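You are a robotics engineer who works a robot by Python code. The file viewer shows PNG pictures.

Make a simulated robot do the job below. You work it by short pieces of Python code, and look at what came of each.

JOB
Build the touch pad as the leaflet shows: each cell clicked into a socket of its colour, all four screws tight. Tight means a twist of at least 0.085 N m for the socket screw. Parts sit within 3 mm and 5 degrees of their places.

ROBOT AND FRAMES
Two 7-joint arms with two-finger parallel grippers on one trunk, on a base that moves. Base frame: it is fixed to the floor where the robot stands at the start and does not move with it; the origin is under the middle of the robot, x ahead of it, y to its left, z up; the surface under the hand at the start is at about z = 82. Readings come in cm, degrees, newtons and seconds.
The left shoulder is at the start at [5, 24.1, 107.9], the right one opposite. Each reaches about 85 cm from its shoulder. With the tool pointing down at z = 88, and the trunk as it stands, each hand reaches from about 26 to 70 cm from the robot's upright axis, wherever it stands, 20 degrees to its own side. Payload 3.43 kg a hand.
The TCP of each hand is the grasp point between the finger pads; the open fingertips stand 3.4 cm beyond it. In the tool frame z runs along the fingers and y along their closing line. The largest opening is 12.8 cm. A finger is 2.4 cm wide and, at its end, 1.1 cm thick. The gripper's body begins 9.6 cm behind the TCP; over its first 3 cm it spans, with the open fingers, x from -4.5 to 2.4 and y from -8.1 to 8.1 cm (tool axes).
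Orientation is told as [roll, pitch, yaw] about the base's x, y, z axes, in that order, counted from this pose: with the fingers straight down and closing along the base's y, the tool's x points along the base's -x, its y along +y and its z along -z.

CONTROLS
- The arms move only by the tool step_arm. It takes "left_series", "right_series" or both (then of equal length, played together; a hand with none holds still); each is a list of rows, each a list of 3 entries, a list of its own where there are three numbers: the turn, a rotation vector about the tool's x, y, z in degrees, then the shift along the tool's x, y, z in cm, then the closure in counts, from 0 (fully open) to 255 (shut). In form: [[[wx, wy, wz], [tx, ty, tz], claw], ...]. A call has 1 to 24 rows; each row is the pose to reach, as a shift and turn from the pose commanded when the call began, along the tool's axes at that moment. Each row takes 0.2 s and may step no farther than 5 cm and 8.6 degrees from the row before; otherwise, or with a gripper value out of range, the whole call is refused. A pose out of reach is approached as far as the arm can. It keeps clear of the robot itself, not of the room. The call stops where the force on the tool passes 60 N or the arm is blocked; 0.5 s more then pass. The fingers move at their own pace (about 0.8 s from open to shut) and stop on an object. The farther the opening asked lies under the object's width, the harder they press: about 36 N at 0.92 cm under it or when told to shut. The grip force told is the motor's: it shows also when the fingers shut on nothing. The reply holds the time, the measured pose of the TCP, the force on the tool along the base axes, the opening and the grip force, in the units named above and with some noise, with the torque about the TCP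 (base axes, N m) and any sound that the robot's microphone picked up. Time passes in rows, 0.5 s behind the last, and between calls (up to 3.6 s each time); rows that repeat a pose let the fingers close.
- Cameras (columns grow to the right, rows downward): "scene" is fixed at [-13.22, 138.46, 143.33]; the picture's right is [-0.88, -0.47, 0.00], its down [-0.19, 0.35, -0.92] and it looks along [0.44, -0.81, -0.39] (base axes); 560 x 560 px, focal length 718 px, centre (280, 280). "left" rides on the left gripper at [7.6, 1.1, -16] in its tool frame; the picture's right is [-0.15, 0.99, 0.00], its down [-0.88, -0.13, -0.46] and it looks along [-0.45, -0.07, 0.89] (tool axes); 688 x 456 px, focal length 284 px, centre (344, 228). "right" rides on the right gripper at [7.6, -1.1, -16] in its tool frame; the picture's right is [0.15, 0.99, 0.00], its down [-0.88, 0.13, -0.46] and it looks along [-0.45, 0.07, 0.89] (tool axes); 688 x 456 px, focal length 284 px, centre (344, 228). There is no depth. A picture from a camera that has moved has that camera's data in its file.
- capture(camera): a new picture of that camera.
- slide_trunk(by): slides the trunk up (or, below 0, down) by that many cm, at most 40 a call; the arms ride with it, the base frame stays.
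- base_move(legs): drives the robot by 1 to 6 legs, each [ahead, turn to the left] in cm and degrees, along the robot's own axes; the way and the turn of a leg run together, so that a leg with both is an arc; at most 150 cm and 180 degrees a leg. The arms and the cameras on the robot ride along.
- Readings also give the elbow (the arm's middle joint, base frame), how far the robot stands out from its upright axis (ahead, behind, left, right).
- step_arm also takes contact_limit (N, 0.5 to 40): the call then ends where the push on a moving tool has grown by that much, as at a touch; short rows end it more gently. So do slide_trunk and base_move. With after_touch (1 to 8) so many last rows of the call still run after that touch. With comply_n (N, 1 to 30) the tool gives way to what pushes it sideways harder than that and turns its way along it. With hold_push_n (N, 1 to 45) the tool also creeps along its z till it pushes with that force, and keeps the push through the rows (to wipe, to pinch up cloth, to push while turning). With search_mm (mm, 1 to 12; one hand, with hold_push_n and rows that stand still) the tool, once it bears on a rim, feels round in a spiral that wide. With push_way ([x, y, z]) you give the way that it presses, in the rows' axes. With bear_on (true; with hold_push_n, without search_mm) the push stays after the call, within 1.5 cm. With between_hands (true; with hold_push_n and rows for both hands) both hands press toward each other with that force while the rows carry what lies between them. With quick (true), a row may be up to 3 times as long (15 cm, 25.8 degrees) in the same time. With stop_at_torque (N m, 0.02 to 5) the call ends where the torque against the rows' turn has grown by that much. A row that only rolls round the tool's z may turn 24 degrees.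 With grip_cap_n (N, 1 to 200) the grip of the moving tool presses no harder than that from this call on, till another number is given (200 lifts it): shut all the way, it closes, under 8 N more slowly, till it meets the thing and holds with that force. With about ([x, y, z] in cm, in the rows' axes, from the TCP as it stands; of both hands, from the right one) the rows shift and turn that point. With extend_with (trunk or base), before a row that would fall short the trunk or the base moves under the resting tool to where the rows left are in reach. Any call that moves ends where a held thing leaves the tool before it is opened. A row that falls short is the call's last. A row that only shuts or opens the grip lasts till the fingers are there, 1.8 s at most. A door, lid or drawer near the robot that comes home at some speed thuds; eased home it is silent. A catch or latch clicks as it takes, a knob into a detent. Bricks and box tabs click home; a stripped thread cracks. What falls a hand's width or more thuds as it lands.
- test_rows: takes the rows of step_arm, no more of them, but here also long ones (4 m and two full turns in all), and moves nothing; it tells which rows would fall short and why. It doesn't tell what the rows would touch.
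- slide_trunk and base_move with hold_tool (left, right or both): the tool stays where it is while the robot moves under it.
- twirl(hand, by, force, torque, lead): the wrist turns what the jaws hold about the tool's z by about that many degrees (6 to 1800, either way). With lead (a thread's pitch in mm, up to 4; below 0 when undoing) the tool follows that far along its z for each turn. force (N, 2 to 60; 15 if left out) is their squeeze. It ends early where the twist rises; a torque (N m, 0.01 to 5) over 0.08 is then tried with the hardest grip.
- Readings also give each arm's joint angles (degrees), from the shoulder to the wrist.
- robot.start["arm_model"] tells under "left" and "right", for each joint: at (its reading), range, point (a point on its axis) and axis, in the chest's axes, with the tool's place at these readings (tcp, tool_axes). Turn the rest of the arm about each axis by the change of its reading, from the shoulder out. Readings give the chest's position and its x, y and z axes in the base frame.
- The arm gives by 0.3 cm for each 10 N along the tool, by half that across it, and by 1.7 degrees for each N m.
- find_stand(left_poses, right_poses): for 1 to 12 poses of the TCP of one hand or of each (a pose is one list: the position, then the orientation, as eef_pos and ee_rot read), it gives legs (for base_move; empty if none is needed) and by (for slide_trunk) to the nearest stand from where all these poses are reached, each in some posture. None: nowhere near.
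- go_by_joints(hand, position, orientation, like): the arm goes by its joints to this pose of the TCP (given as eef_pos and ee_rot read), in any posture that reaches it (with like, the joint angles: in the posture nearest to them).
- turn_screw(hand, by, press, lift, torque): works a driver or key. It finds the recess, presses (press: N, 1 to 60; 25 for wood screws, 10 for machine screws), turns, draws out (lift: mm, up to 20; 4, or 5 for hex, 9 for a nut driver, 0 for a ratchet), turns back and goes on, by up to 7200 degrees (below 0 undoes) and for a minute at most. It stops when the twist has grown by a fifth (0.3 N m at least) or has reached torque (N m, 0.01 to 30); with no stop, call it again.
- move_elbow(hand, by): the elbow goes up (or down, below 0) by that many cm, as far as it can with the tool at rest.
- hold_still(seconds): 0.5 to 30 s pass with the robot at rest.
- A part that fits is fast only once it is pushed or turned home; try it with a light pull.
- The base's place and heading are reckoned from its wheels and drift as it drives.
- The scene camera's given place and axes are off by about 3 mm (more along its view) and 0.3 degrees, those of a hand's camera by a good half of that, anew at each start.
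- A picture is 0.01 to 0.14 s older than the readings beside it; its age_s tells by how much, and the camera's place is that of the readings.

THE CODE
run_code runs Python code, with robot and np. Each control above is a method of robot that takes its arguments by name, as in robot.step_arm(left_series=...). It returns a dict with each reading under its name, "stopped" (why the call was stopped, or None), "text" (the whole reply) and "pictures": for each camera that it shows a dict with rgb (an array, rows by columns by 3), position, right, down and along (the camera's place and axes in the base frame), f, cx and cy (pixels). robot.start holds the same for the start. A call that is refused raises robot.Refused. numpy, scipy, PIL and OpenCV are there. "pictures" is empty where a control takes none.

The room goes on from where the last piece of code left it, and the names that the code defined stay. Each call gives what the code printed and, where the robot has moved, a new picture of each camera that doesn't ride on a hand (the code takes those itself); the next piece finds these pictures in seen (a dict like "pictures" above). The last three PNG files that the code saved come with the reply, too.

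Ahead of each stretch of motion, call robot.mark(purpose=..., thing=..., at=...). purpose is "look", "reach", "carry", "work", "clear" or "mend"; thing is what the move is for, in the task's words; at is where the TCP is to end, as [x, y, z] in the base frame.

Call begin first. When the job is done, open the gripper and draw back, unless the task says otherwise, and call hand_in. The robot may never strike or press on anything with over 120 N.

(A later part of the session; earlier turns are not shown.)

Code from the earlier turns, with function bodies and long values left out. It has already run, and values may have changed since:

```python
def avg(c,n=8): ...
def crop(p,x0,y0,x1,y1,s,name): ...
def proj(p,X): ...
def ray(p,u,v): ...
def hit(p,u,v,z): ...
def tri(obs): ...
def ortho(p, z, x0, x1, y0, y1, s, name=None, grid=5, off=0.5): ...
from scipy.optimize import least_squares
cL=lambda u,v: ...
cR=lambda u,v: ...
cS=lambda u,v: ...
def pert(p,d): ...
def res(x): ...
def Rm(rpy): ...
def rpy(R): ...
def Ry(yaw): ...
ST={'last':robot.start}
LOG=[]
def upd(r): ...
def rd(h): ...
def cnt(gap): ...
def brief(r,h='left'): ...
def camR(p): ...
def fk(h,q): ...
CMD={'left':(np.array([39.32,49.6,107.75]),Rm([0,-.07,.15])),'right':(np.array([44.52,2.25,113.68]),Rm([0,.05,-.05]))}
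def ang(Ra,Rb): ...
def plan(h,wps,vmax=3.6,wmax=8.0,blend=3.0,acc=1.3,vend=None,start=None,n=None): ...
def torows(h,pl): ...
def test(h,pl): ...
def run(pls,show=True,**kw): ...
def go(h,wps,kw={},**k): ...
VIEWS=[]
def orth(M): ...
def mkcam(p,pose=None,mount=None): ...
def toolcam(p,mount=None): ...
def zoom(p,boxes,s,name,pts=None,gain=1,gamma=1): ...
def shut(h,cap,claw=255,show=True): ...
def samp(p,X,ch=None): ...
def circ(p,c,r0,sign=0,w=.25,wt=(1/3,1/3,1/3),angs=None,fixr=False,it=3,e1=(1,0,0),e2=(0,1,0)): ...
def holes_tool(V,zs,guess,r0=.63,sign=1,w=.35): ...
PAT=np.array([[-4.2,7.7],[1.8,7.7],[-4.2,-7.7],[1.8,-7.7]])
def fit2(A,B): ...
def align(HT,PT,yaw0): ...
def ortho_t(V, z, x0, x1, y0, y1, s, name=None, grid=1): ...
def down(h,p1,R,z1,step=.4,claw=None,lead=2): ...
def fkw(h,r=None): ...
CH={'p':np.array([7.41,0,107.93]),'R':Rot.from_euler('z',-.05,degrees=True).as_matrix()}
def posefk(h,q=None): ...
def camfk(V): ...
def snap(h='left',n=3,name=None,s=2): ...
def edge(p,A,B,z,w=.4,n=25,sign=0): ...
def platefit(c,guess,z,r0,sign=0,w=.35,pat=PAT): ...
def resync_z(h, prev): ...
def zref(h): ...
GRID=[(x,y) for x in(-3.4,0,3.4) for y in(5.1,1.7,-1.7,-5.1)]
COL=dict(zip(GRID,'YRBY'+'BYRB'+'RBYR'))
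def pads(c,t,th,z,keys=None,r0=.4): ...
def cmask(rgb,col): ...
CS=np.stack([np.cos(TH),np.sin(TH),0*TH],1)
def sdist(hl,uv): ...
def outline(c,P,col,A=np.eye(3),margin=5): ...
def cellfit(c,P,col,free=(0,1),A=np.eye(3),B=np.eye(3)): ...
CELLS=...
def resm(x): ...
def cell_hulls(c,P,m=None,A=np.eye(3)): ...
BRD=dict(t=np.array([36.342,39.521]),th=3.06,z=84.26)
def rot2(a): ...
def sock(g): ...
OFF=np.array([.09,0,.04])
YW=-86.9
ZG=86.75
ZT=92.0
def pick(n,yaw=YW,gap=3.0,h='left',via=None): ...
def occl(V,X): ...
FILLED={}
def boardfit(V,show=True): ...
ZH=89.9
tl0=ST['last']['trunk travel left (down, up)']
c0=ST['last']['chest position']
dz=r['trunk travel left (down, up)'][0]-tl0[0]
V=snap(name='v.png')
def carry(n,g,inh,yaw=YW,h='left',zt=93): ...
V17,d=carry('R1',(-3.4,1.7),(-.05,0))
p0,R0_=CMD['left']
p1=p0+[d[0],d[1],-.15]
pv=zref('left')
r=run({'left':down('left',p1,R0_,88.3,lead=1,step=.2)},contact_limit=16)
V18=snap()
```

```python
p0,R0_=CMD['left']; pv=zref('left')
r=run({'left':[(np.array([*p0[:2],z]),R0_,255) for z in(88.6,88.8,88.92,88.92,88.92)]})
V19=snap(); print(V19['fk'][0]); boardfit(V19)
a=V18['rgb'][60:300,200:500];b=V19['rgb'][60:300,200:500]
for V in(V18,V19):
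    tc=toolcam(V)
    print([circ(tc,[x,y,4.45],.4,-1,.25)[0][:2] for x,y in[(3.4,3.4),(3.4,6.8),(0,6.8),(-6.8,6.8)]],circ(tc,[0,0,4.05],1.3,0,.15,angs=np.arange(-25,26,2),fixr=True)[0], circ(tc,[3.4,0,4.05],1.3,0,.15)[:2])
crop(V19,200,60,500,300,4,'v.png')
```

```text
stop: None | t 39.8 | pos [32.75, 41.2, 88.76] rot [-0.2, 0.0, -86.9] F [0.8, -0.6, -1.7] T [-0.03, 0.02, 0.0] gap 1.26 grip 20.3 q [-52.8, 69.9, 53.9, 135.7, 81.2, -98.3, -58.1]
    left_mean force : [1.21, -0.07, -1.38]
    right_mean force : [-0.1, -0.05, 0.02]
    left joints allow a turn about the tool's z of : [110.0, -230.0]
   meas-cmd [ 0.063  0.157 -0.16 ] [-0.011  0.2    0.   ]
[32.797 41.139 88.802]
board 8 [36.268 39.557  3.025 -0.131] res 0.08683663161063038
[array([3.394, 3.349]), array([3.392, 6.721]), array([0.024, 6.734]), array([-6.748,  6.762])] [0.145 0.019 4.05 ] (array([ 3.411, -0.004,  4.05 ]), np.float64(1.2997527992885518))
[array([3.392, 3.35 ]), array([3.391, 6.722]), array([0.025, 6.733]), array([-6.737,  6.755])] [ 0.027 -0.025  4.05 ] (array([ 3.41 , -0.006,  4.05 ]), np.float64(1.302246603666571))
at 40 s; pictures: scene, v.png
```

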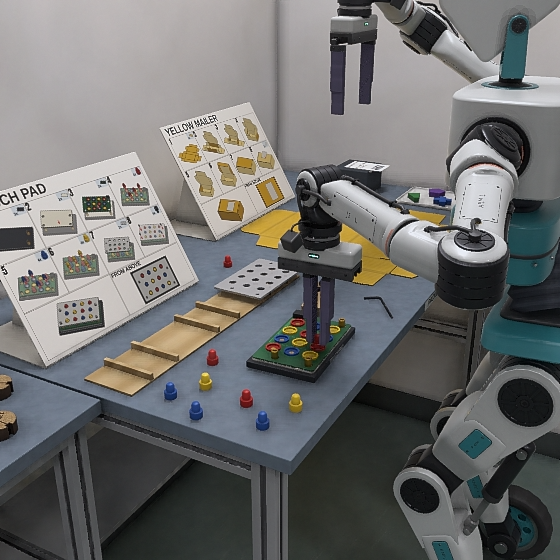

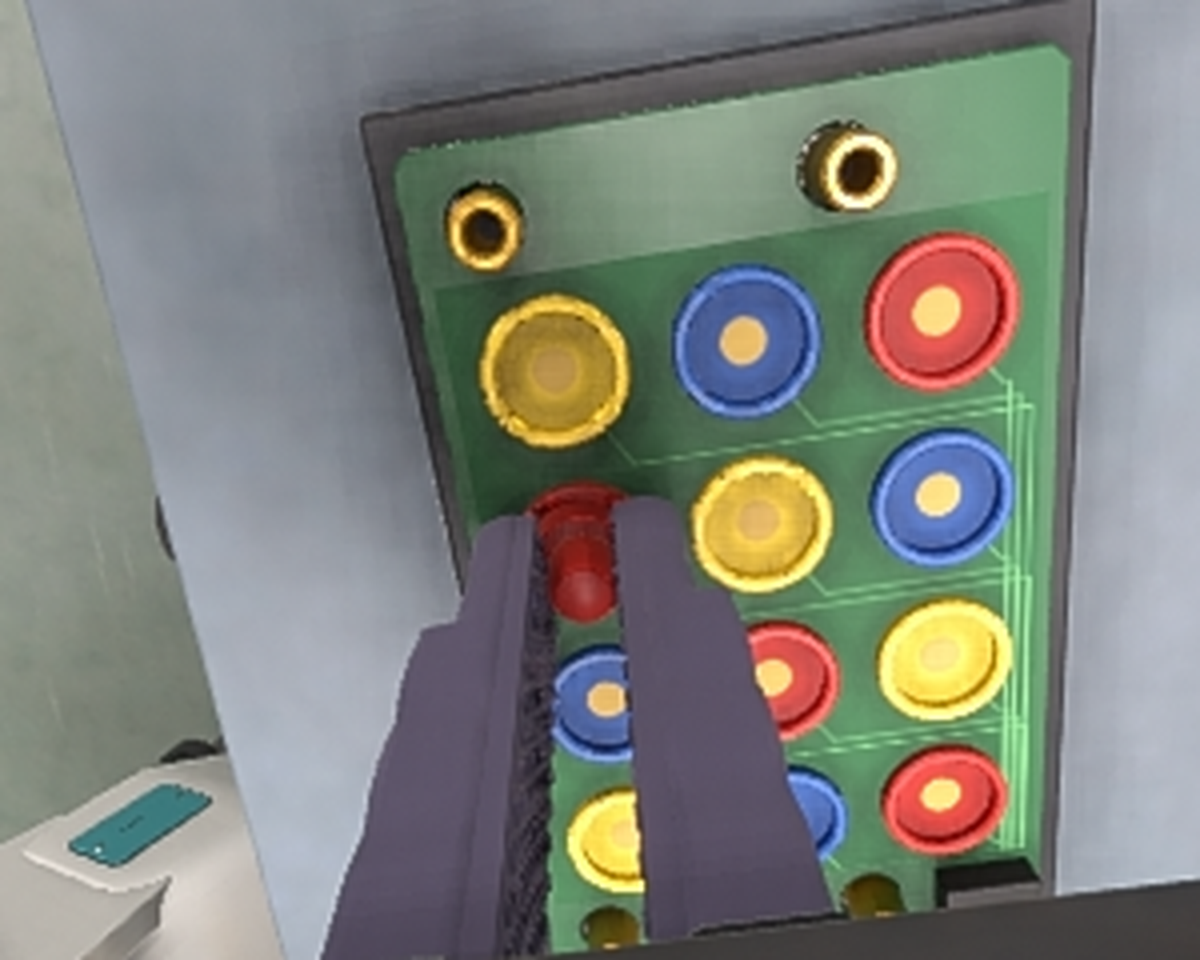

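```python
NAME={'R':'red cell','B':'blue cell','Y':'yellow cell'}
def release(n,h='left',gap=2.4):
    p,R=CMD[h]; robot.mark(purpose='clear',thing=NAME[n[0]],at=[round(float(v),1) for v in (*p[:2],92)])
    return run({h:[(p,R,cnt(gap))]},show=False,grip_cap_n=200)
def pick(n,yaw=YW,gap=2.8,h='left'):
    P=np.array([*CELLS[n],ZG])-OFF; p0=CMD[h][0]
    robot.mark(purpose='reach',thing=NAME[n[0]],at=[round(float(v),1) for v in P])
    pl=plan(h,([([*p0[:2],ZT],)] if p0[2]<ZT-1 else [])+[([*P[:2],ZT-.5],Ry(yaw),cnt(gap)),(P,)],blend=1.8,vend=.7)
    t=test(h,pl)
    if 'every row' not in t: print(t); raise RuntimeError('reach')
    r=run({h:pl},show=False); assert not r['stopped'],r['stopped']
    V=snap(h); o=cellfit(toolcam(V),[0,0,V['fk'][0][2]-82.0],n[0],A=np.diag([1.,1,-1])); print(n,'in tool',o,'F',r[h+'_force'],'gap',r[h+'_finger_gap'])
    assert abs(o[0][0])<.4 and abs(o[0][1])<.5 and o[1]<.9
    r=shut(h,22,show=False); print('gap',r[h+'_finger_gap'],r[h+'_grip_force']); assert 1.15<r[h+'_finger_gap']<1.4
    return (o[0][0]+.02,0)
def press(n,g,d,h='left'):
    p0,R=CMD[h]; p1=p0+[d[0],d[1],-.15]; pv=zref(h); zo=pv[1]-pv[0]
    robot.mark(purpose='work',thing=NAME[n[0]],at=[round(float(v),1) for v in (*p1[:2],88.8)])
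    r=run({h:down(h,p1,R,88.33-zo,lead=1,step=.25)},contact_limit=18,show=False)
    if r['stopped']: resync_z(h,pv)
    print('press',r['stopped'],r.get('heard'),r[h+'_force'],posefk(h)[0])
    if 'snap' not in str(r.get('heard')): return False
    Va=snap(h)
    r=run({h:[(np.array([*p1[:2],z-zo]),R,255) for z in(88.7,88.95,88.95)]},show=False)
    Vb=snap(h); print('pull',r.get('heard'),r.get(h+'_mean force'),Vb['fk'][0][2]-Va['fk'][0][2])
    FILLED[g]=n; return True
FILLED[(-3.4,1.7)]='R1'
release('R1')
inh=pick('R3'); V,d=carry('R3',(3.4,5.1),inh)
if d is not None and np.linalg.norm(d)<.3: print(press('R3',(3.4,5.1),d))
crop(VIEWS[-1],200,60,500,300,4,'v.png')
```

```text
R3 in tool (array([-0.02 , -0.284,  5.039]), np.float64(0.49745716650780025), 112) F [0.2, 1.0, -0.6] gap 2.84
gap 1.22 20.9
stop: None | t 46.8 | pos [39.39, 44.86, 89.8] rot [-0.1, 0.0, -86.9] F [0.1, 0.0, -1.0] T [-0.01, 0.01, -0.04] gap 1.22 grip 20.2 q [-34.4, 80.0, 36.9, 119.8, 83.8, -96.0, -63.4]
    left joints allow a turn about the tool's z of : [100.0, -230.0]
   meas-cmd [ 0.015  0.065 -0.06 ] [-0.005  0.1    0.   ]
[7.37, -0.03, 114.77] [-31.9, 8.2]
board 4 [36.301 39.603  3.032 -0.003] res 0.06479104388090917
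to go [-0.079  0.153]
press None snap [-0.5, -3.3, 12.1] [39.49  44.951 88.843]
pull None None 0.12225825860856787
True
at 49 s; pictures: scene, v.png
```

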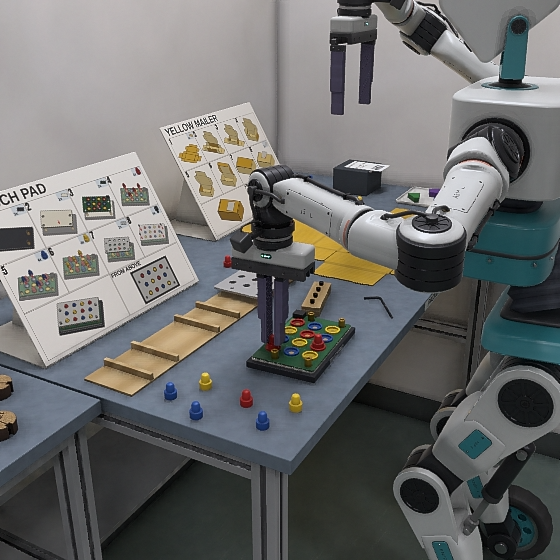

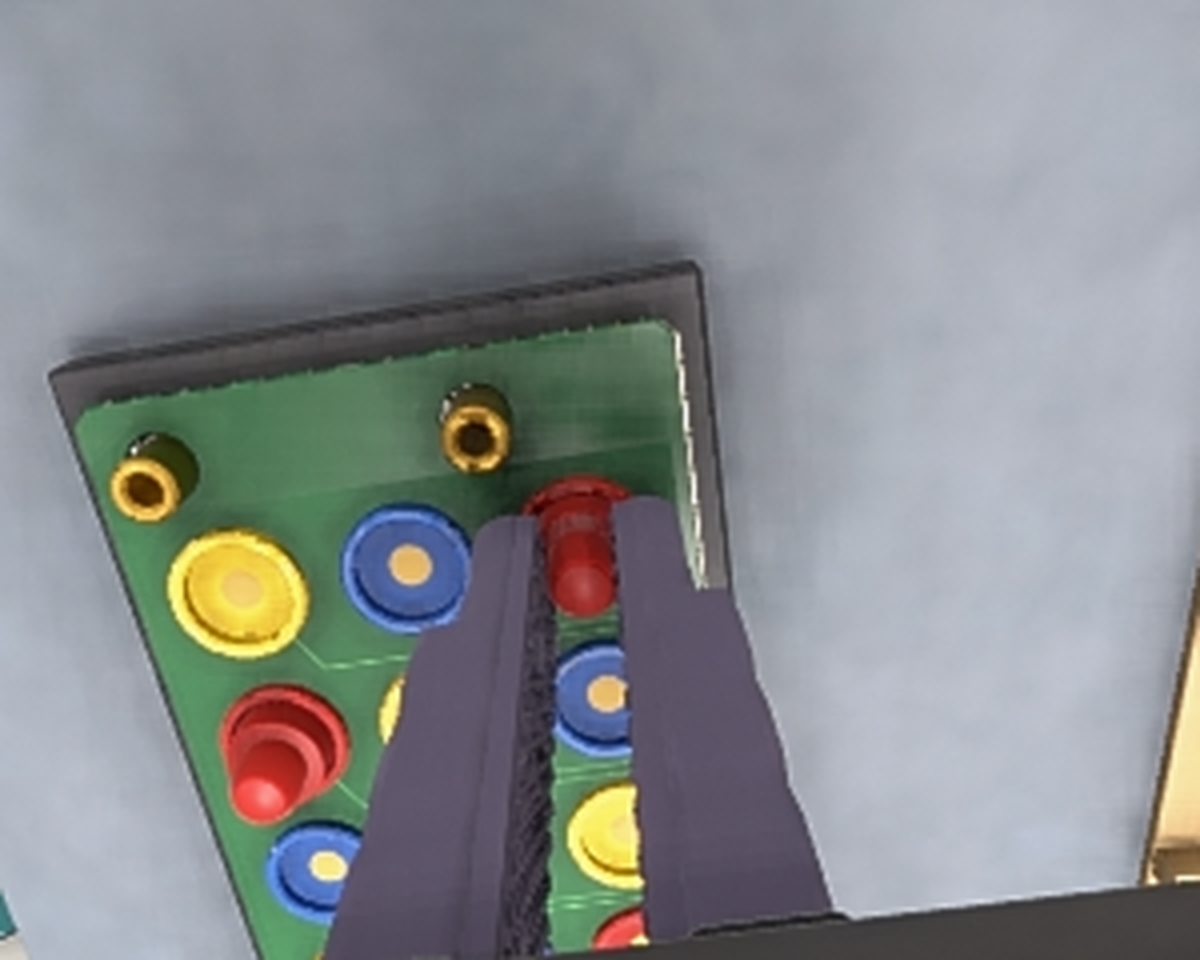

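```python
for l in LOG[-8:]:
    print(l['clock'],posefk('left',l['left_joint angles'])[0]-l['cmd']['left'][0],np.array(l['left_eef_pos'])-l['cmd']['left'][0],l['chest position'],l['trunk travel left (down, up)'],l['left_force'])
release('R3')
inh=pick('R2'); V,d=carry('R2',(0,-1.7),inh)
if d is not None and np.linalg.norm(d)<.3: print(press('R2',(0,-1.7),d*.8))
crop(VIEWS[-1],200,60,500,300,4,'v.png')
```

```text
38.7 [0.163 0.029 0.383] [-0.087  0.017  0.51 ] [7.26, -0.02, 114.96] [-31.9, 8.2] [-0.1, 1.6, 11.3]
39.8 [ 0.11   0.096 -0.118] [ 0.063  0.157 -0.16 ] [7.31, 0.03, 114.94] [-31.9, 8.2] [0.8, -0.6, -1.7]
40.6 [ 0.148  0.139 -0.108] [ 0.063  0.157 -0.15 ] [7.3, 0.03, 114.95] [-31.9, 8.2] [0.6, 0.4, -0.2]
43.3 [ 0.29  -0.023  0.329] [ 0.034 -0.015 -0.04 ] [7.48, -0.04, 114.63] [-31.9, 8.2] [0.2, 1.0, -0.6]
44.5 [ 0.29  -0.023  0.329] [ 0.024 -0.015 -0.04 ] [7.48, -0.04, 114.63] [-31.9, 8.2] [0.5, -0.3, 0.1]
46.8 [ 0.137 -0.08  -0.035] [ 0.015  0.065 -0.06 ] [7.37, -0.03, 114.77] [-31.9, 8.2] [0.1, 0.0, -1.0]
48.5 [0.194 0.003 0.478] [-0.056 -0.008  0.495] [7.39, -0.07, 114.78] [-31.9, 8.2] [-0.5, -3.3, 12.1]
49.2 [ 0.104 -0.086 -0.019] [-0.096 -0.058 -0.085] [7.48, 0.03, 114.71] [-31.9, 8.2] [1.7, -1.0, -1.4]
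numpy/_core/fromnumeric.py:3860: RuntimeWarning: Mean of empty slice.
  return _methods._mean(a, axis=axis, dtype=dtype,
numpy/_core/_methods.py:144: RuntimeWarning: invalid value encountered in scalar divide
  ret = ret.dtype.type(ret / rcount)
R2 in tool (array([0.   , 0.   , 4.539]), np.float64(nan), 0) F [0.0, -0.9, -0.1] gap 2.81
Traceback (most recent call last):
  File "code39", line 5, in <module>
    inh=pick('R2'); V,d=carry('R2',(0,-1.7),inh)
  File "code38", line 14, in pick
    assert abs(o[0][0])<.4 and abs(o[0][1])<.5 and o[1]<.9
           ^^^^^^^^^^^^^^^^^^^^^^^^^^^^^^^^^^^^^^^^^^^^^^^
AssertionError
at 53 s; pictures: scene
```

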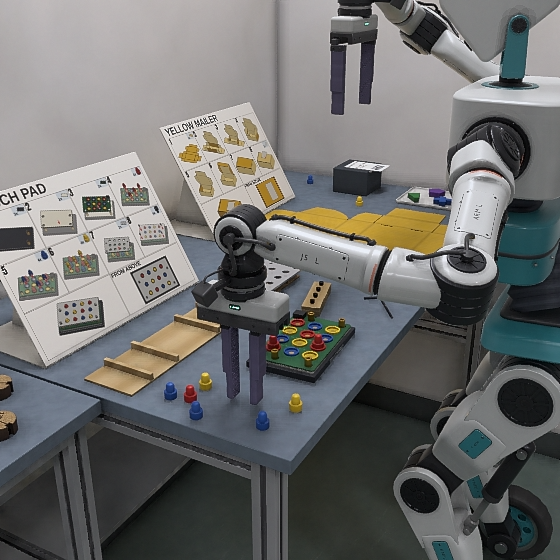

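```python
for l in LOG[-3:]:
    print(l['clock'],l['cmd']['left'][0],posefk('left',l['left_joint angles'])[0]-l['cmd']['left'][0],np.array(l['left_eef_pos'])-l['cmd']['left'][0],l['chest position'],l['left_force'],l['left_joint angles'],l['left_finger_gap'],l.get('heard'))
print(LOG[-1]['text'])
crop(VIEWS[-1],0,0,688,456,2,'v.png')
S=avg('scene',6); crop(S,140,300,360,440,6,'s.png')
```

```text
49.2 [39.296 44.948 88.985] [ 0.104 -0.086 -0.019] [-0.096 -0.058 -0.085] [7.48, 0.03, 114.71] [1.7, -1.0, -1.4] [-34.7, 79.1, 36.0, 119.8, 82.5, -95.1, -63.9] 1.21 None
50.2 [39.296 44.948 88.985] [ 0.104 -0.086 -0.019] [-0.066  0.002 -0.095] [7.46, 0.01, 114.73] [-0.4, 0.9, 0.5] [-34.7, 79.1, 36.0, 119.8, 82.5, -95.1, -63.9] 2.43 None
52.7 [36.312 59.037 86.71 ] [ 0.193  0.083 -0.171] [-0.012  0.173 -0.17 ] [7.41, 0.03, 114.88] [0.0, -0.9, -0.1] [-37.1, 67.7, 46.4, 98.9, 73.4, -99.3, -94.5] 2.81 None
clock: 52.7
left_eef_pos: [36.3, 59.21, 86.54]
left_ee_rot: [0.0, 0.1, -87.0]
left_force: [0.0, -0.9, -0.1]
left_ft_torque: [0.01, 0.0, -0.01]
left_finger_gap: 2.81
left_grip_force: 0.0
left_joint angles: [-37.1, 67.7, 46.4, 98.9, 73.4, -99.3, -94.5]
left_elbow: [7.09, 53.25, 106.06]
right_eef_pos: [44.59, 2.28, 120.56]
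right_ee_rot: [0.0, 0.1, 0.0]
right_force: [0.4, 0.9, 0.5]
right_ft_torque: [-0.02, -0.02, 0.0]
right_finger_gap: 12.78
right_grip_force: 0.1
right_joint angles: [119.3, 3.4, -71.3, 74.8, 115.6, -115.1, 82.1]
right_elbow: [39.14, -24.1, 130.78]
left joints allow a turn about the tool's z of: [80.0, -270.0]
trunk travel left (down, up): [-31.9, 8.2]
robot x, y, heading: [7.56, -0.2, -0.1]
stands out: [41.7, 28.0, 69.2, 30.7]
chest position: [7.41, 0.03, 114.88]
chest axes: [[1.0, 0.0017, 0.0], [-0.0017, 1.0, 0.0], [0.0, 0.0, 1.0]]
at 53 s; pictures: v.png, s.png
```

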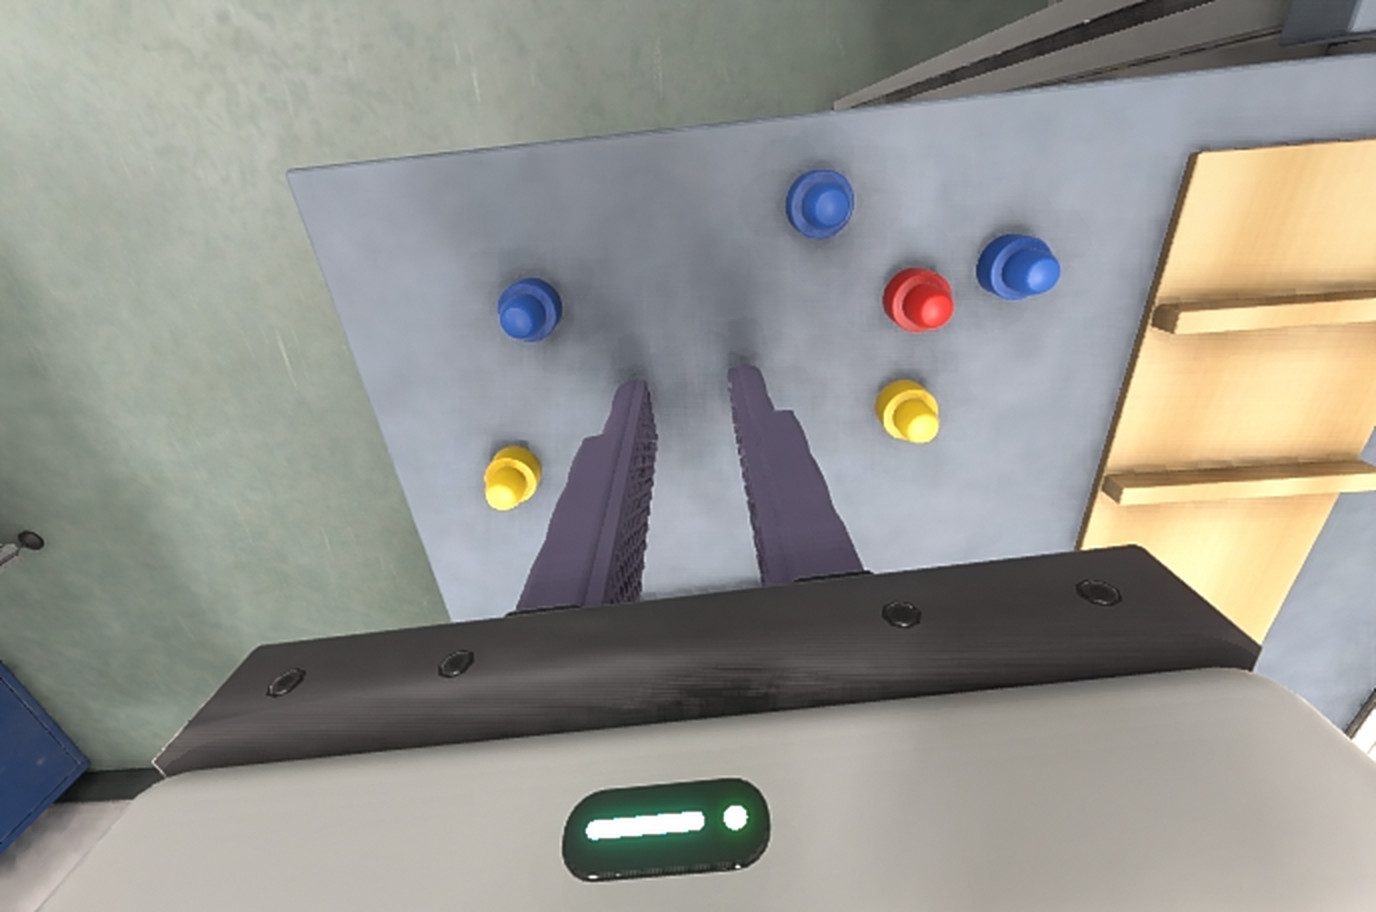

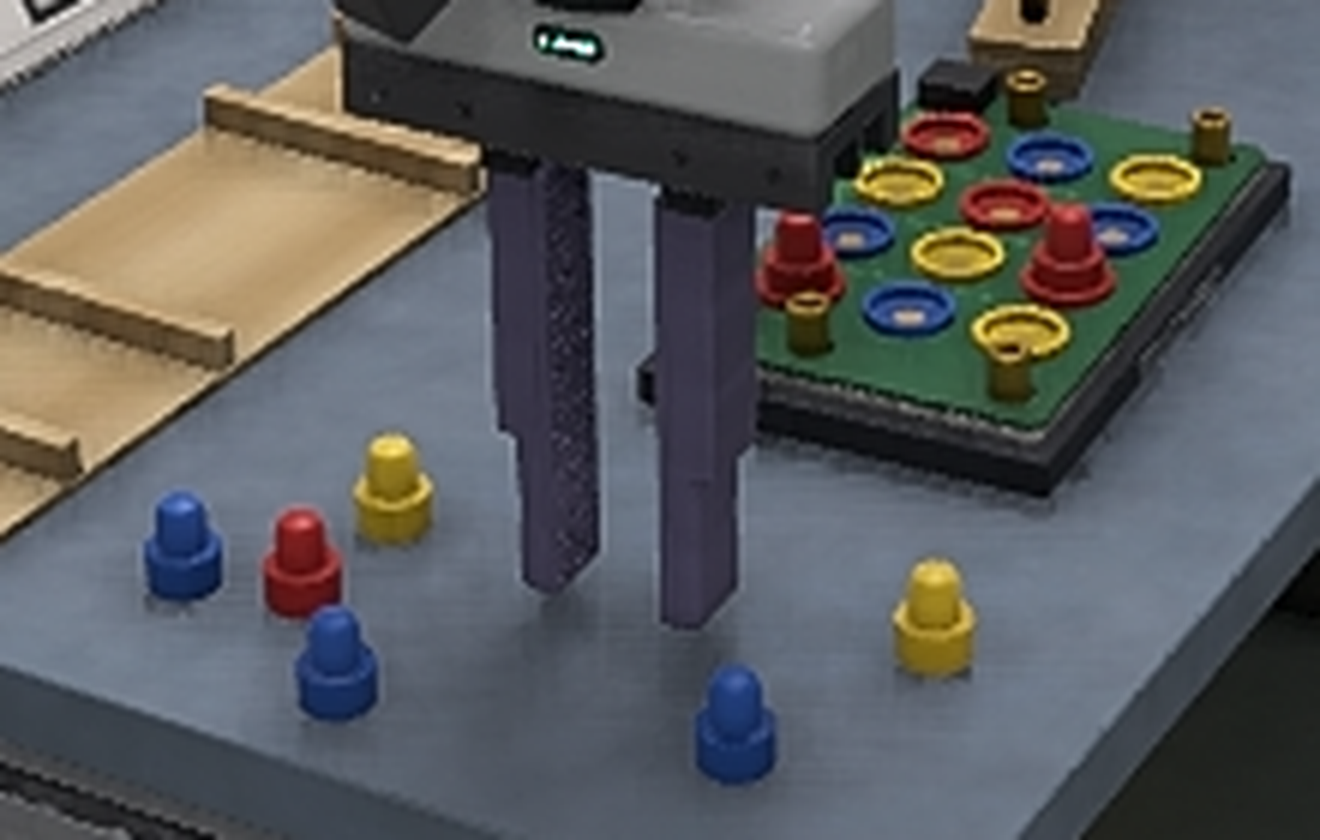

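```python
c=camfk(VIEWS[-1])
for n in('Y1','B1','B2','B3','Y2'): print(n,cellfit(c,[*CELLS[n],82],n[0]),CELLS[n])
o=cellfit(c,[44.5,61.6,82],'R'); print(o)
dlt=np.mean([CELLS[n]-cellfit(c,[*CELLS[n],82],n[0])[0][:2] for n in('B2','B3','Y2')],0); print(dlt)
CELLS['R2']=o[0][:2]+dlt
OFF=np.array([.13,0,.0]); ZP=89.2
def hover(n,yaw=YW,gap=2.8,h='left',purpose='reach',zt=91.6):
    P=np.array([*CELLS[n],ZP])-OFF; p0=CMD[h][0]
    robot.mark(purpose=purpose,thing=NAME[n[0]],at=[round(float(v),1) for v in (*P[:2],ZG)])
    pl=plan(h,([([*p0[:2],zt+.4],)] if p0[2]<zt-1 else [])+[([*P[:2],zt],Ry(yaw),cnt(gap)),(P,)],blend=1.8,vend=.8)
    t=test(h,pl)
    if 'every row' not in t: print(t); raise RuntimeError('reach')
    r=run({h:pl},show=False); assert not r['stopped'],r['stopped']
    V=snap(h); c=camfk(V); o=cellfit(c,[*CELLS[n],82],n[0]); d=o[0][:2]-V['fk'][0][:2]
    print(n,'seen',o,'to go',d,'fk-cmd',V['fk'][0]-CMD[h][0],'rd-cmd',rd(h)[0]-CMD[h][0],'chest',r['chest position'])
    return V,d
V,d=hover('R2',yaw=-127,gap=2.6,purpose='mend',zt=90.2)
zoom(V,[(270,120,420,270)],7,'v.png',proj(camfk(V),np.vstack([CS[::2]*1.0+[*(V['fk'][0][:2]+d),82.23],CS[::2]*.53+[*(V['fk'][0][:2]+d),84.54]])))
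```

```text
Y1 (array([29.153, 56.643, 82.   ]), np.float64(0.2199949387144784), 115) [29.187 56.572]
B1 (array([31.282, 62.967, 82.   ]), np.float64(0.6004310302677993), 119) [31.34  62.937]
B2 (array([41.205, 65.35 , 82.   ]), np.float64(0.541804878292794), 129) [41.294 65.341]
B3 (array([47.682, 62.795, 82.   ]), np.float64(0.46223913310484477), 141) [47.808 62.765]
Y2 (array([44.492, 57.933, 82.   ]), np.float64(0.12966784822009458), 121) [44.586 57.881]
(array([44.559, 62.011, 82.   ]), np.float64(0.15904247285118345), 131)
[ 0.103 -0.03 ]
R2 seen (array([44.566, 62.014, 82.   ]), np.float64(0.13684384545314288), 101) to go [-0.099  0.063] fk-cmd [ 0.132 -0.029 -0.026] rd-cmd [-0.092  0.01   0.   ] chest [7.42, 0.03, 114.88]
at 55 s; pictures: scene, v.png
```

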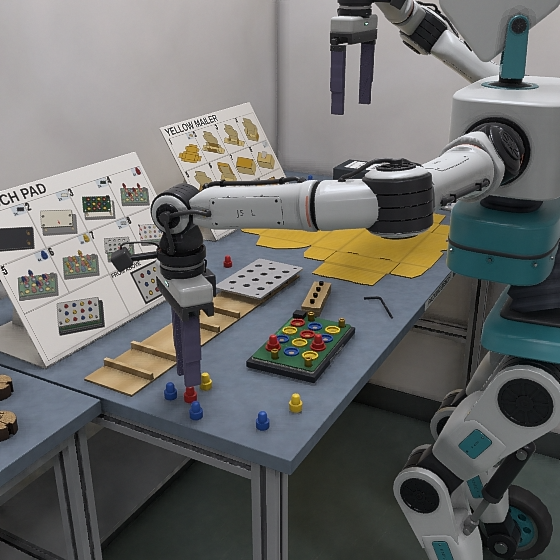

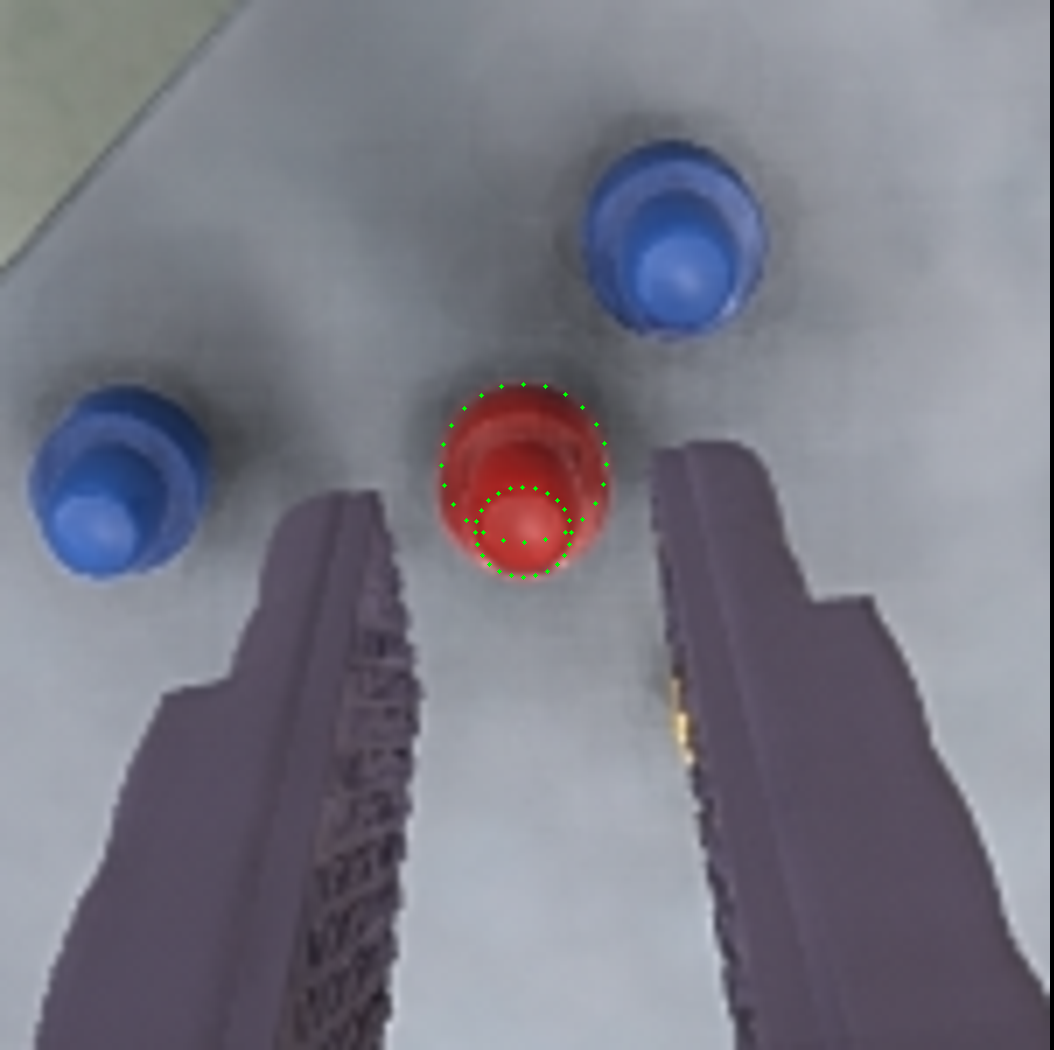

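```python
def grab(n,d,h='left'):
    p0,R=CMD[h]; zo=posefk(h)[0][2]-p0[2]; p1=p0+[d[0],d[1],-.4]
    r=run({h:down(h,p1,R,ZG-zo,lead=1,step=.55)},show=False,contact_limit=5); assert not r['stopped'],r['stopped']
    V=snap(h); o=cellfit(toolcam(V),[0,0,V['fk'][0][2]-82.0],n[0],A=np.diag([1.,1,-1])); print(n,'in tool',o,'F',r[h+'_force'],'gap',r[h+'_finger_gap'])
    assert abs(o[0][0])<.4 and abs(o[0][1])<.5 and o[1]<.9
    r=shut(h,22,show=False); print('gap',r[h+'_finger_gap'],r[h+'_grip_force']); assert 1.15<r[h+'_finger_gap']<1.4
    return (o[0][0]+.02,0)
def carry(n,g,inh,yaw=YW,h='left',zt=93):
    p0=CMD[h][0]; R=Ry(yaw); T=np.array([*sock(g),ZH])-R@np.array([inh[0],inh[1],0])-OFF
    robot.mark(purpose='carry',thing=NAME[n[0]],at=[round(float(v),1) for v in (*T[:2],88.8)])
    pl=plan(h,([([*p0[:2],zt],)] if p0[2]<zt-.5 else [])+[([*T[:2],zt],R),(T,)],blend=1.6,vend=.4,vmax=3.2)
    t=test(h,pl)
    if 'every row' not in t: print(t); raise RuntimeError('reach')
    r=run({h:pl},show=False); assert not r['stopped'],r['stopped']
    V=snap(h); print('fk-cmd',V['fk'][0]-CMD[h][0],r['chest position'],r[h+'_finger_gap'],r.get('heard')); x=boardfit(V)
    if x is None: return V,None
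    t,Rf=V['fk']; cell=t+Rf@np.array([inh[0],inh[1],4.7]); d=x[:2]+rot2(x[2])@np.array(g)-cell[:2]
    print('to go',d); return V,d
inh=grab('R2',d); V,d=carry('R2',(0,-1.7),inh)
if d is not None and np.linalg.norm(d)<.3: print(press('R2',(0,-1.7),d*.8))
crop(VIEWS[-1],200,60,500,300,4,'v.png')
```

```text
R2 in tool (array([-0.131,  0.007,  4.873]), np.float64(0.27344900596824573), 112) F [0.1, -0.6, -0.2] gap 2.64
gap 1.25 19.4
fk-cmd [0.102 0.187 0.019] [7.38, 0.03, 114.88] 1.25 None
board 7 [36.307 39.626  2.974 -0.025] res 0.06809380992049086
to go [ 0.01  -0.088]
press None snap [-2.2, 3.2, 13.7] [36.49  37.951 88.847]
pull None None 0.10768359217578904
True
at 64 s; pictures: scene, v.png
```

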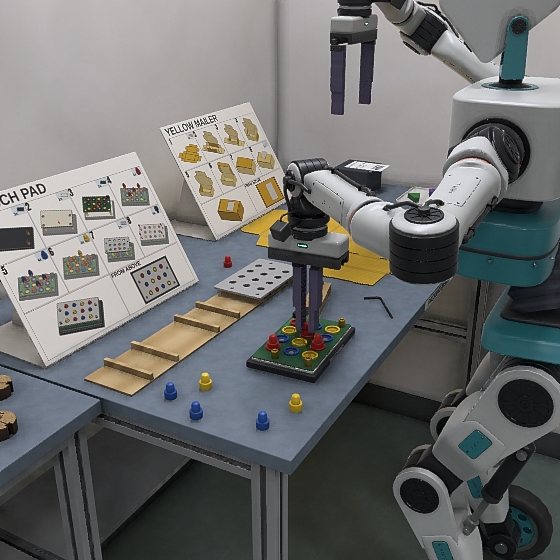

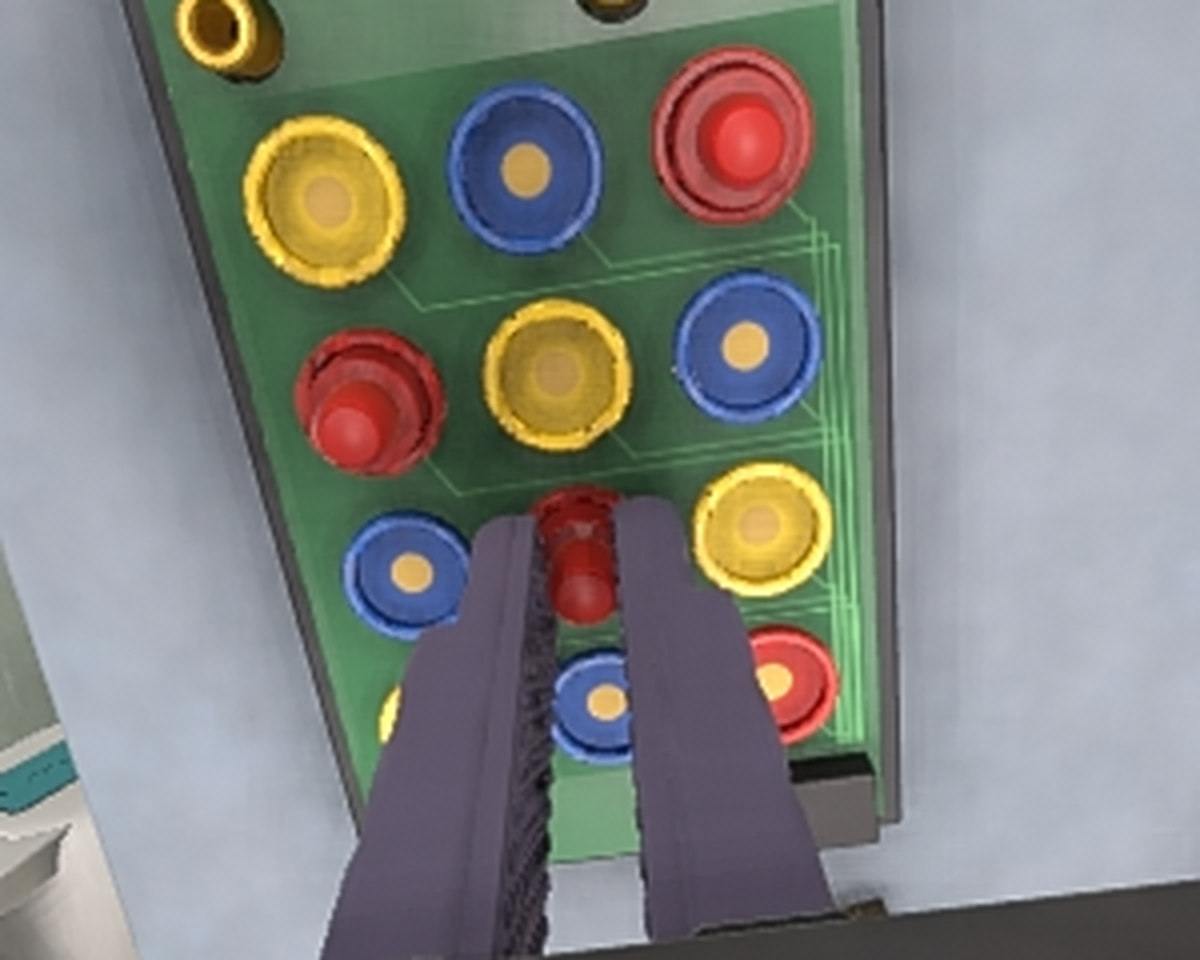

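```python
release('R2')
CELLS['R4']=np.array([68.85,12.85])
V,d=hover('R4',gap=3.2,zt=92.5)
crop(V,0,0,688,456,2,'v.png')
```

```text
R4 seen (array([68.724, 12.897, 82.   ]), np.float64(0.19560340386874486), 101) to go [-0.075 -0.012] fk-cmd [ 0.079  0.06  -0.014] rd-cmd [0.08 0.15 0.03] chest [7.35, 0.0, 115.0]
at 70 s; pictures: scene, v.png
```

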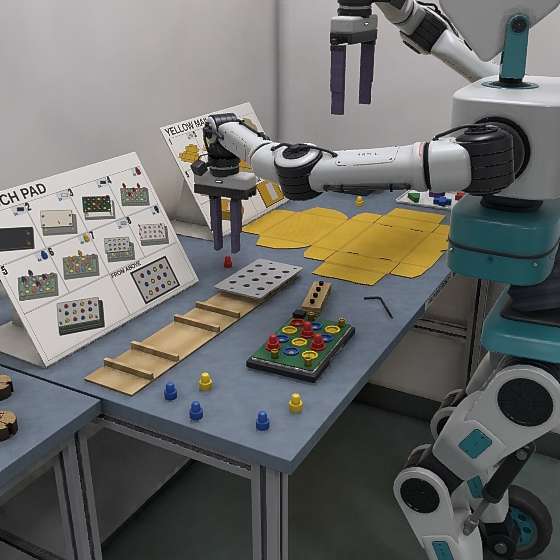

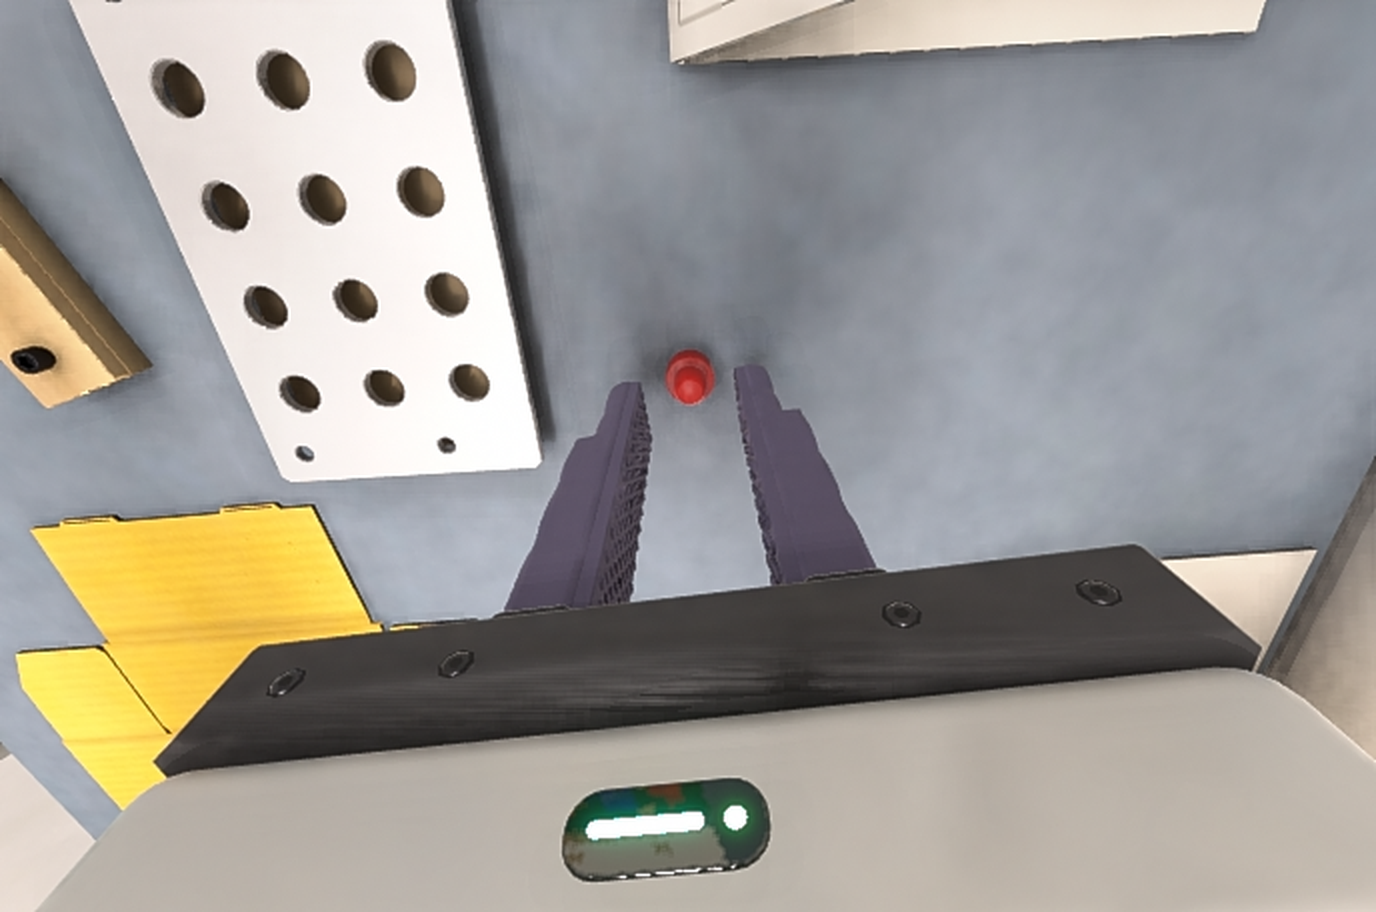

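```python
VR4=V
def boardfit(V,show=True):
    c=camfk(V); A=[];B=[];W=[];C=c['position']
    fs=[(g,BRD['z'],.4,-1,(1/3,1/3,1/3),.25,.02) for g in GRID if g not in FILLED and COL[g]!='Y']
    fs+=[(g,BRD['z']+.39,1.31,0,None,.2,.025) for g in GRID if g not in FILLED and COL[g]=='Y']
    fs+=[(tuple(g),BRD['z']+1.17,.37,1,(.5,.5,0),.22,.1) for g in PAT]
    for g,z,r0,sg,wt,w,sd in fs:
        X=np.array([*sock(g),z])
        if any(occl(V,X+d*(r0+.1)) for d in CS[::6]): continue
        hid=False
        for f in FILLED:
            hl=cell_hulls(c,np.array([*sock(f),BRD['z']-.15]))
            if (sdist(hl,proj(c,X+CS[::6]*r0))<1).sum()>1: hid=True
        if hid: continue
        o=circ(c,X,r0,sg,w,wt=wt)
        if abs(o[1]-r0)<.06 and o[2]<.03: A.append(g);B.append(o[0]);W.append(sd)
    for g in FILLED:   # outer rim of filled sockets, on the side toward the camera
        X=np.array([*sock(g),BRD['z']+.39]); a0=np.degrees(np.arctan2(*(C-X)[[1,0]])); an=[]
        for a in np.arange(-110,111,5)+a0:
            Q=X+1.33*np.array([np.cos(np.radians(a)),np.sin(np.radians(a)),0])
            if not occl(V,Q) and all(sdist(cell_hulls(c,np.array([*sock(f),BRD['z']-.15])),proj(c,Q[None]))[0]>1.5 for f in FILLED): an.append(a)
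        if len(an)<30 or np.linalg.norm((C-X)[:2])>5: continue
        o=circ(c,X,{'R':1.29,'B':1.27,'Y':1.32}[COL[g]],0,.15,angs=an,fixr=True)
        if o[2]<.03: A.append(g);B.append(o[0]);W.append(.06)
    A=np.array(A);B=np.array(B);W=np.array(W)
    if len(A)==0: print('no features'); return None
    def f(x):
        Bz=C+(B-C)*((C[2]-B[:,2]-x[3])/(C[2]-B[:,2]))[:,None]
        return np.r_[(((x[:2]+A@rot2(x[2]).T)-Bz[:,:2])/W[:,None]).ravel(),(x[2]-BRD['th'])/.3,(x[3]+.05)/.1]
    s=least_squares(f,[*BRD['t'],BRD['th'],0],loss='soft_l1')
    if show: print('board',len(A),(W<.03).sum(),s.x,'res',np.abs(s.fun[:-2]).max())
    return s.x
BRD['t']=np.array([36.31,39.58])
inh=grab('R4',d); V,d=carry('R4',(3.4,-5.1),inh)
if d is not None and np.linalg.norm(d)<.3: print(press('R4',(3.4,-5.1),d*.8))
crop(VIEWS[-1],200,60,500,300,4,'v.png')
R2_=snap('right',name='r.png')
```

```text
R4 in tool (array([-0.013,  0.001,  4.594]), np.float64(0.19734341418003964), 112) F [-1.0, -0.8, -0.4] gap 3.26
gap 1.22 20.2
fk-cmd [ 0.124  0.063 -0.015] [7.36, 0.06, 114.88] 1.21 None
board 9 8 [36.349 39.559  3.016 -0.143] res 1.0550185765171705
to go [ 0.056 -0.096]
press None snap [-0.4, 3.1, 10.4] [40.025 34.708 88.729]
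pull None None 0.09839284475020804
True
at 79 s; pictures: scene, v.png, r.png
```

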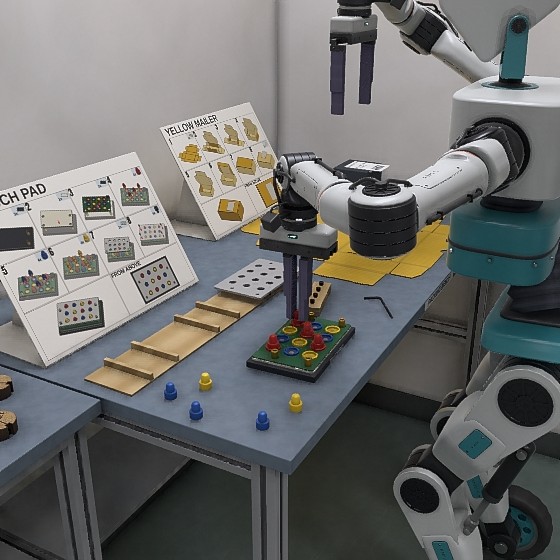

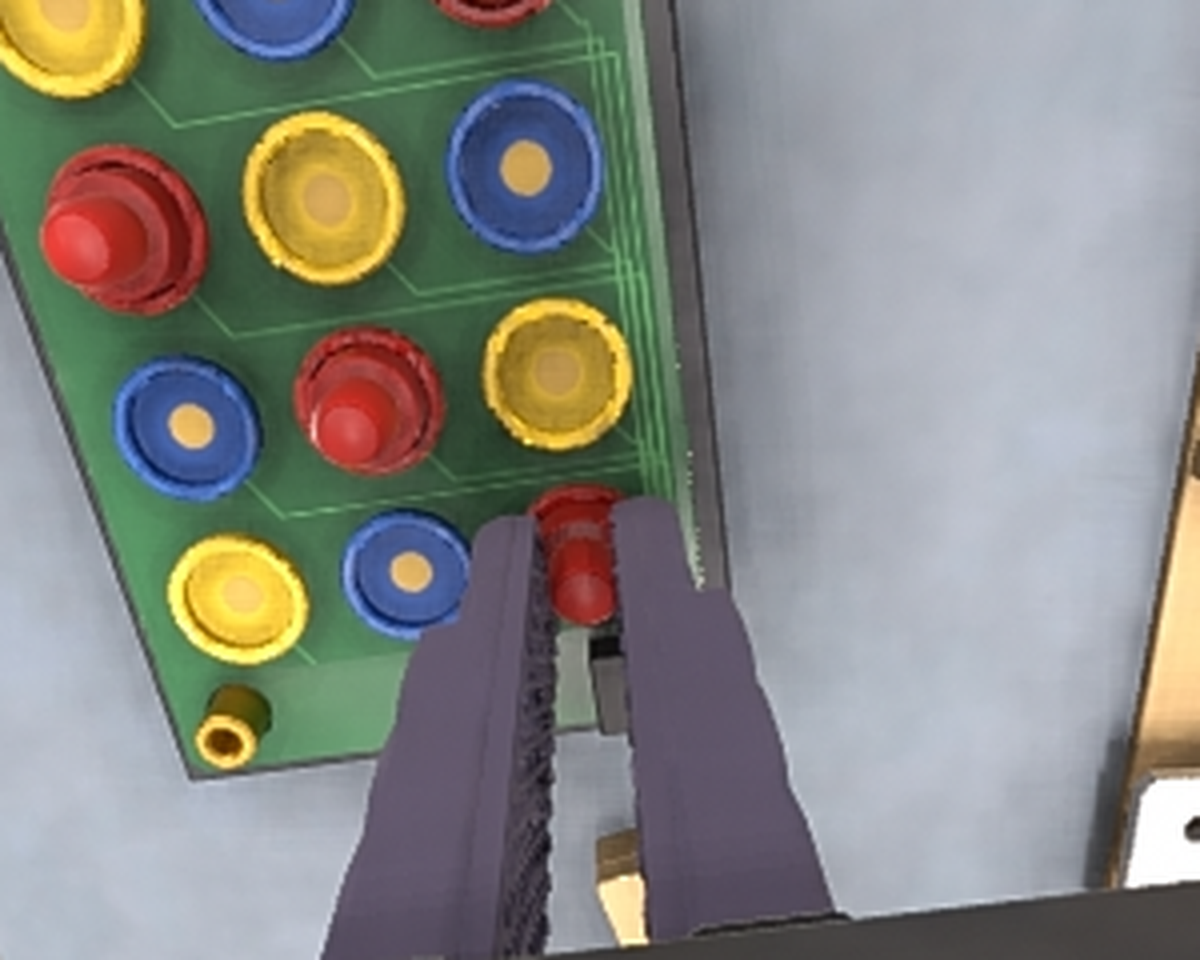

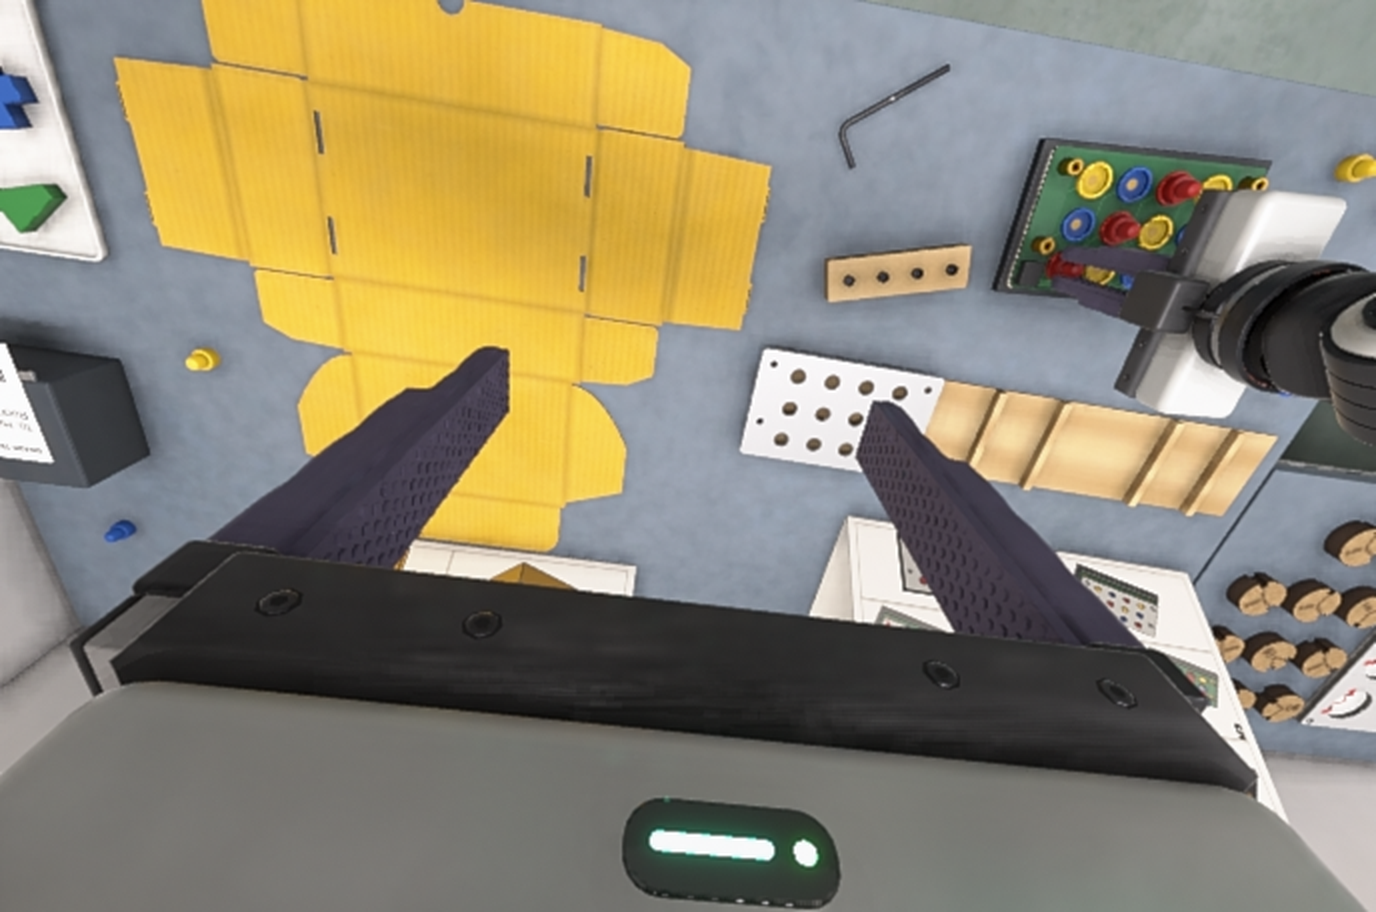

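```python
def cycle(n,g,prev,yaw=YW,gap=2.8):
    if prev: release(prev)
    V,d=hover(n,yaw=yaw,gap=gap); assert np.linalg.norm(d)<.5
    inh=grab(n,d); V,d=carry(n,g,inh)
    assert d is not None and np.linalg.norm(d)<.3
    ok=press(n,g,d*.7); print(n,'OK' if ok else 'NO SNAP'); return ok
ok=cycle('B3',(3.4,1.7),'R4')
crop(VIEWS[-1],200,60,500,300,4,'v.png')
```

```text
B3 seen (array([47.807, 62.809, 82.   ]), np.float64(0.5546407878766146), 104) to go [-0.041  0.123] fk-cmd [ 0.171 -0.079  0.039] rd-cmd [ 0.012 -0.065  0.03 ] chest [7.36, 0.06, 114.88]
B3 in tool (array([-0.116, -0.025,  4.632]), np.float64(0.5538887428018597), 119) F [-0.5, 0.3, -0.5] gap 2.84
gap 1.21 19.7
fk-cmd [ 0.156  0.128 -0.112] [7.36, 0.06, 114.88] 1.21 None
board 6 3 [36.364 39.502  2.918 -0.052] res 0.6325177472245969
to go [ 0.046 -0.208]
press None snap [-2.1, 1.9, 8.0] [39.706 41.555 88.67 ]
pull None None 0.2937788477469212
B3 OK
at 92 s; pictures: scene, v.png
```

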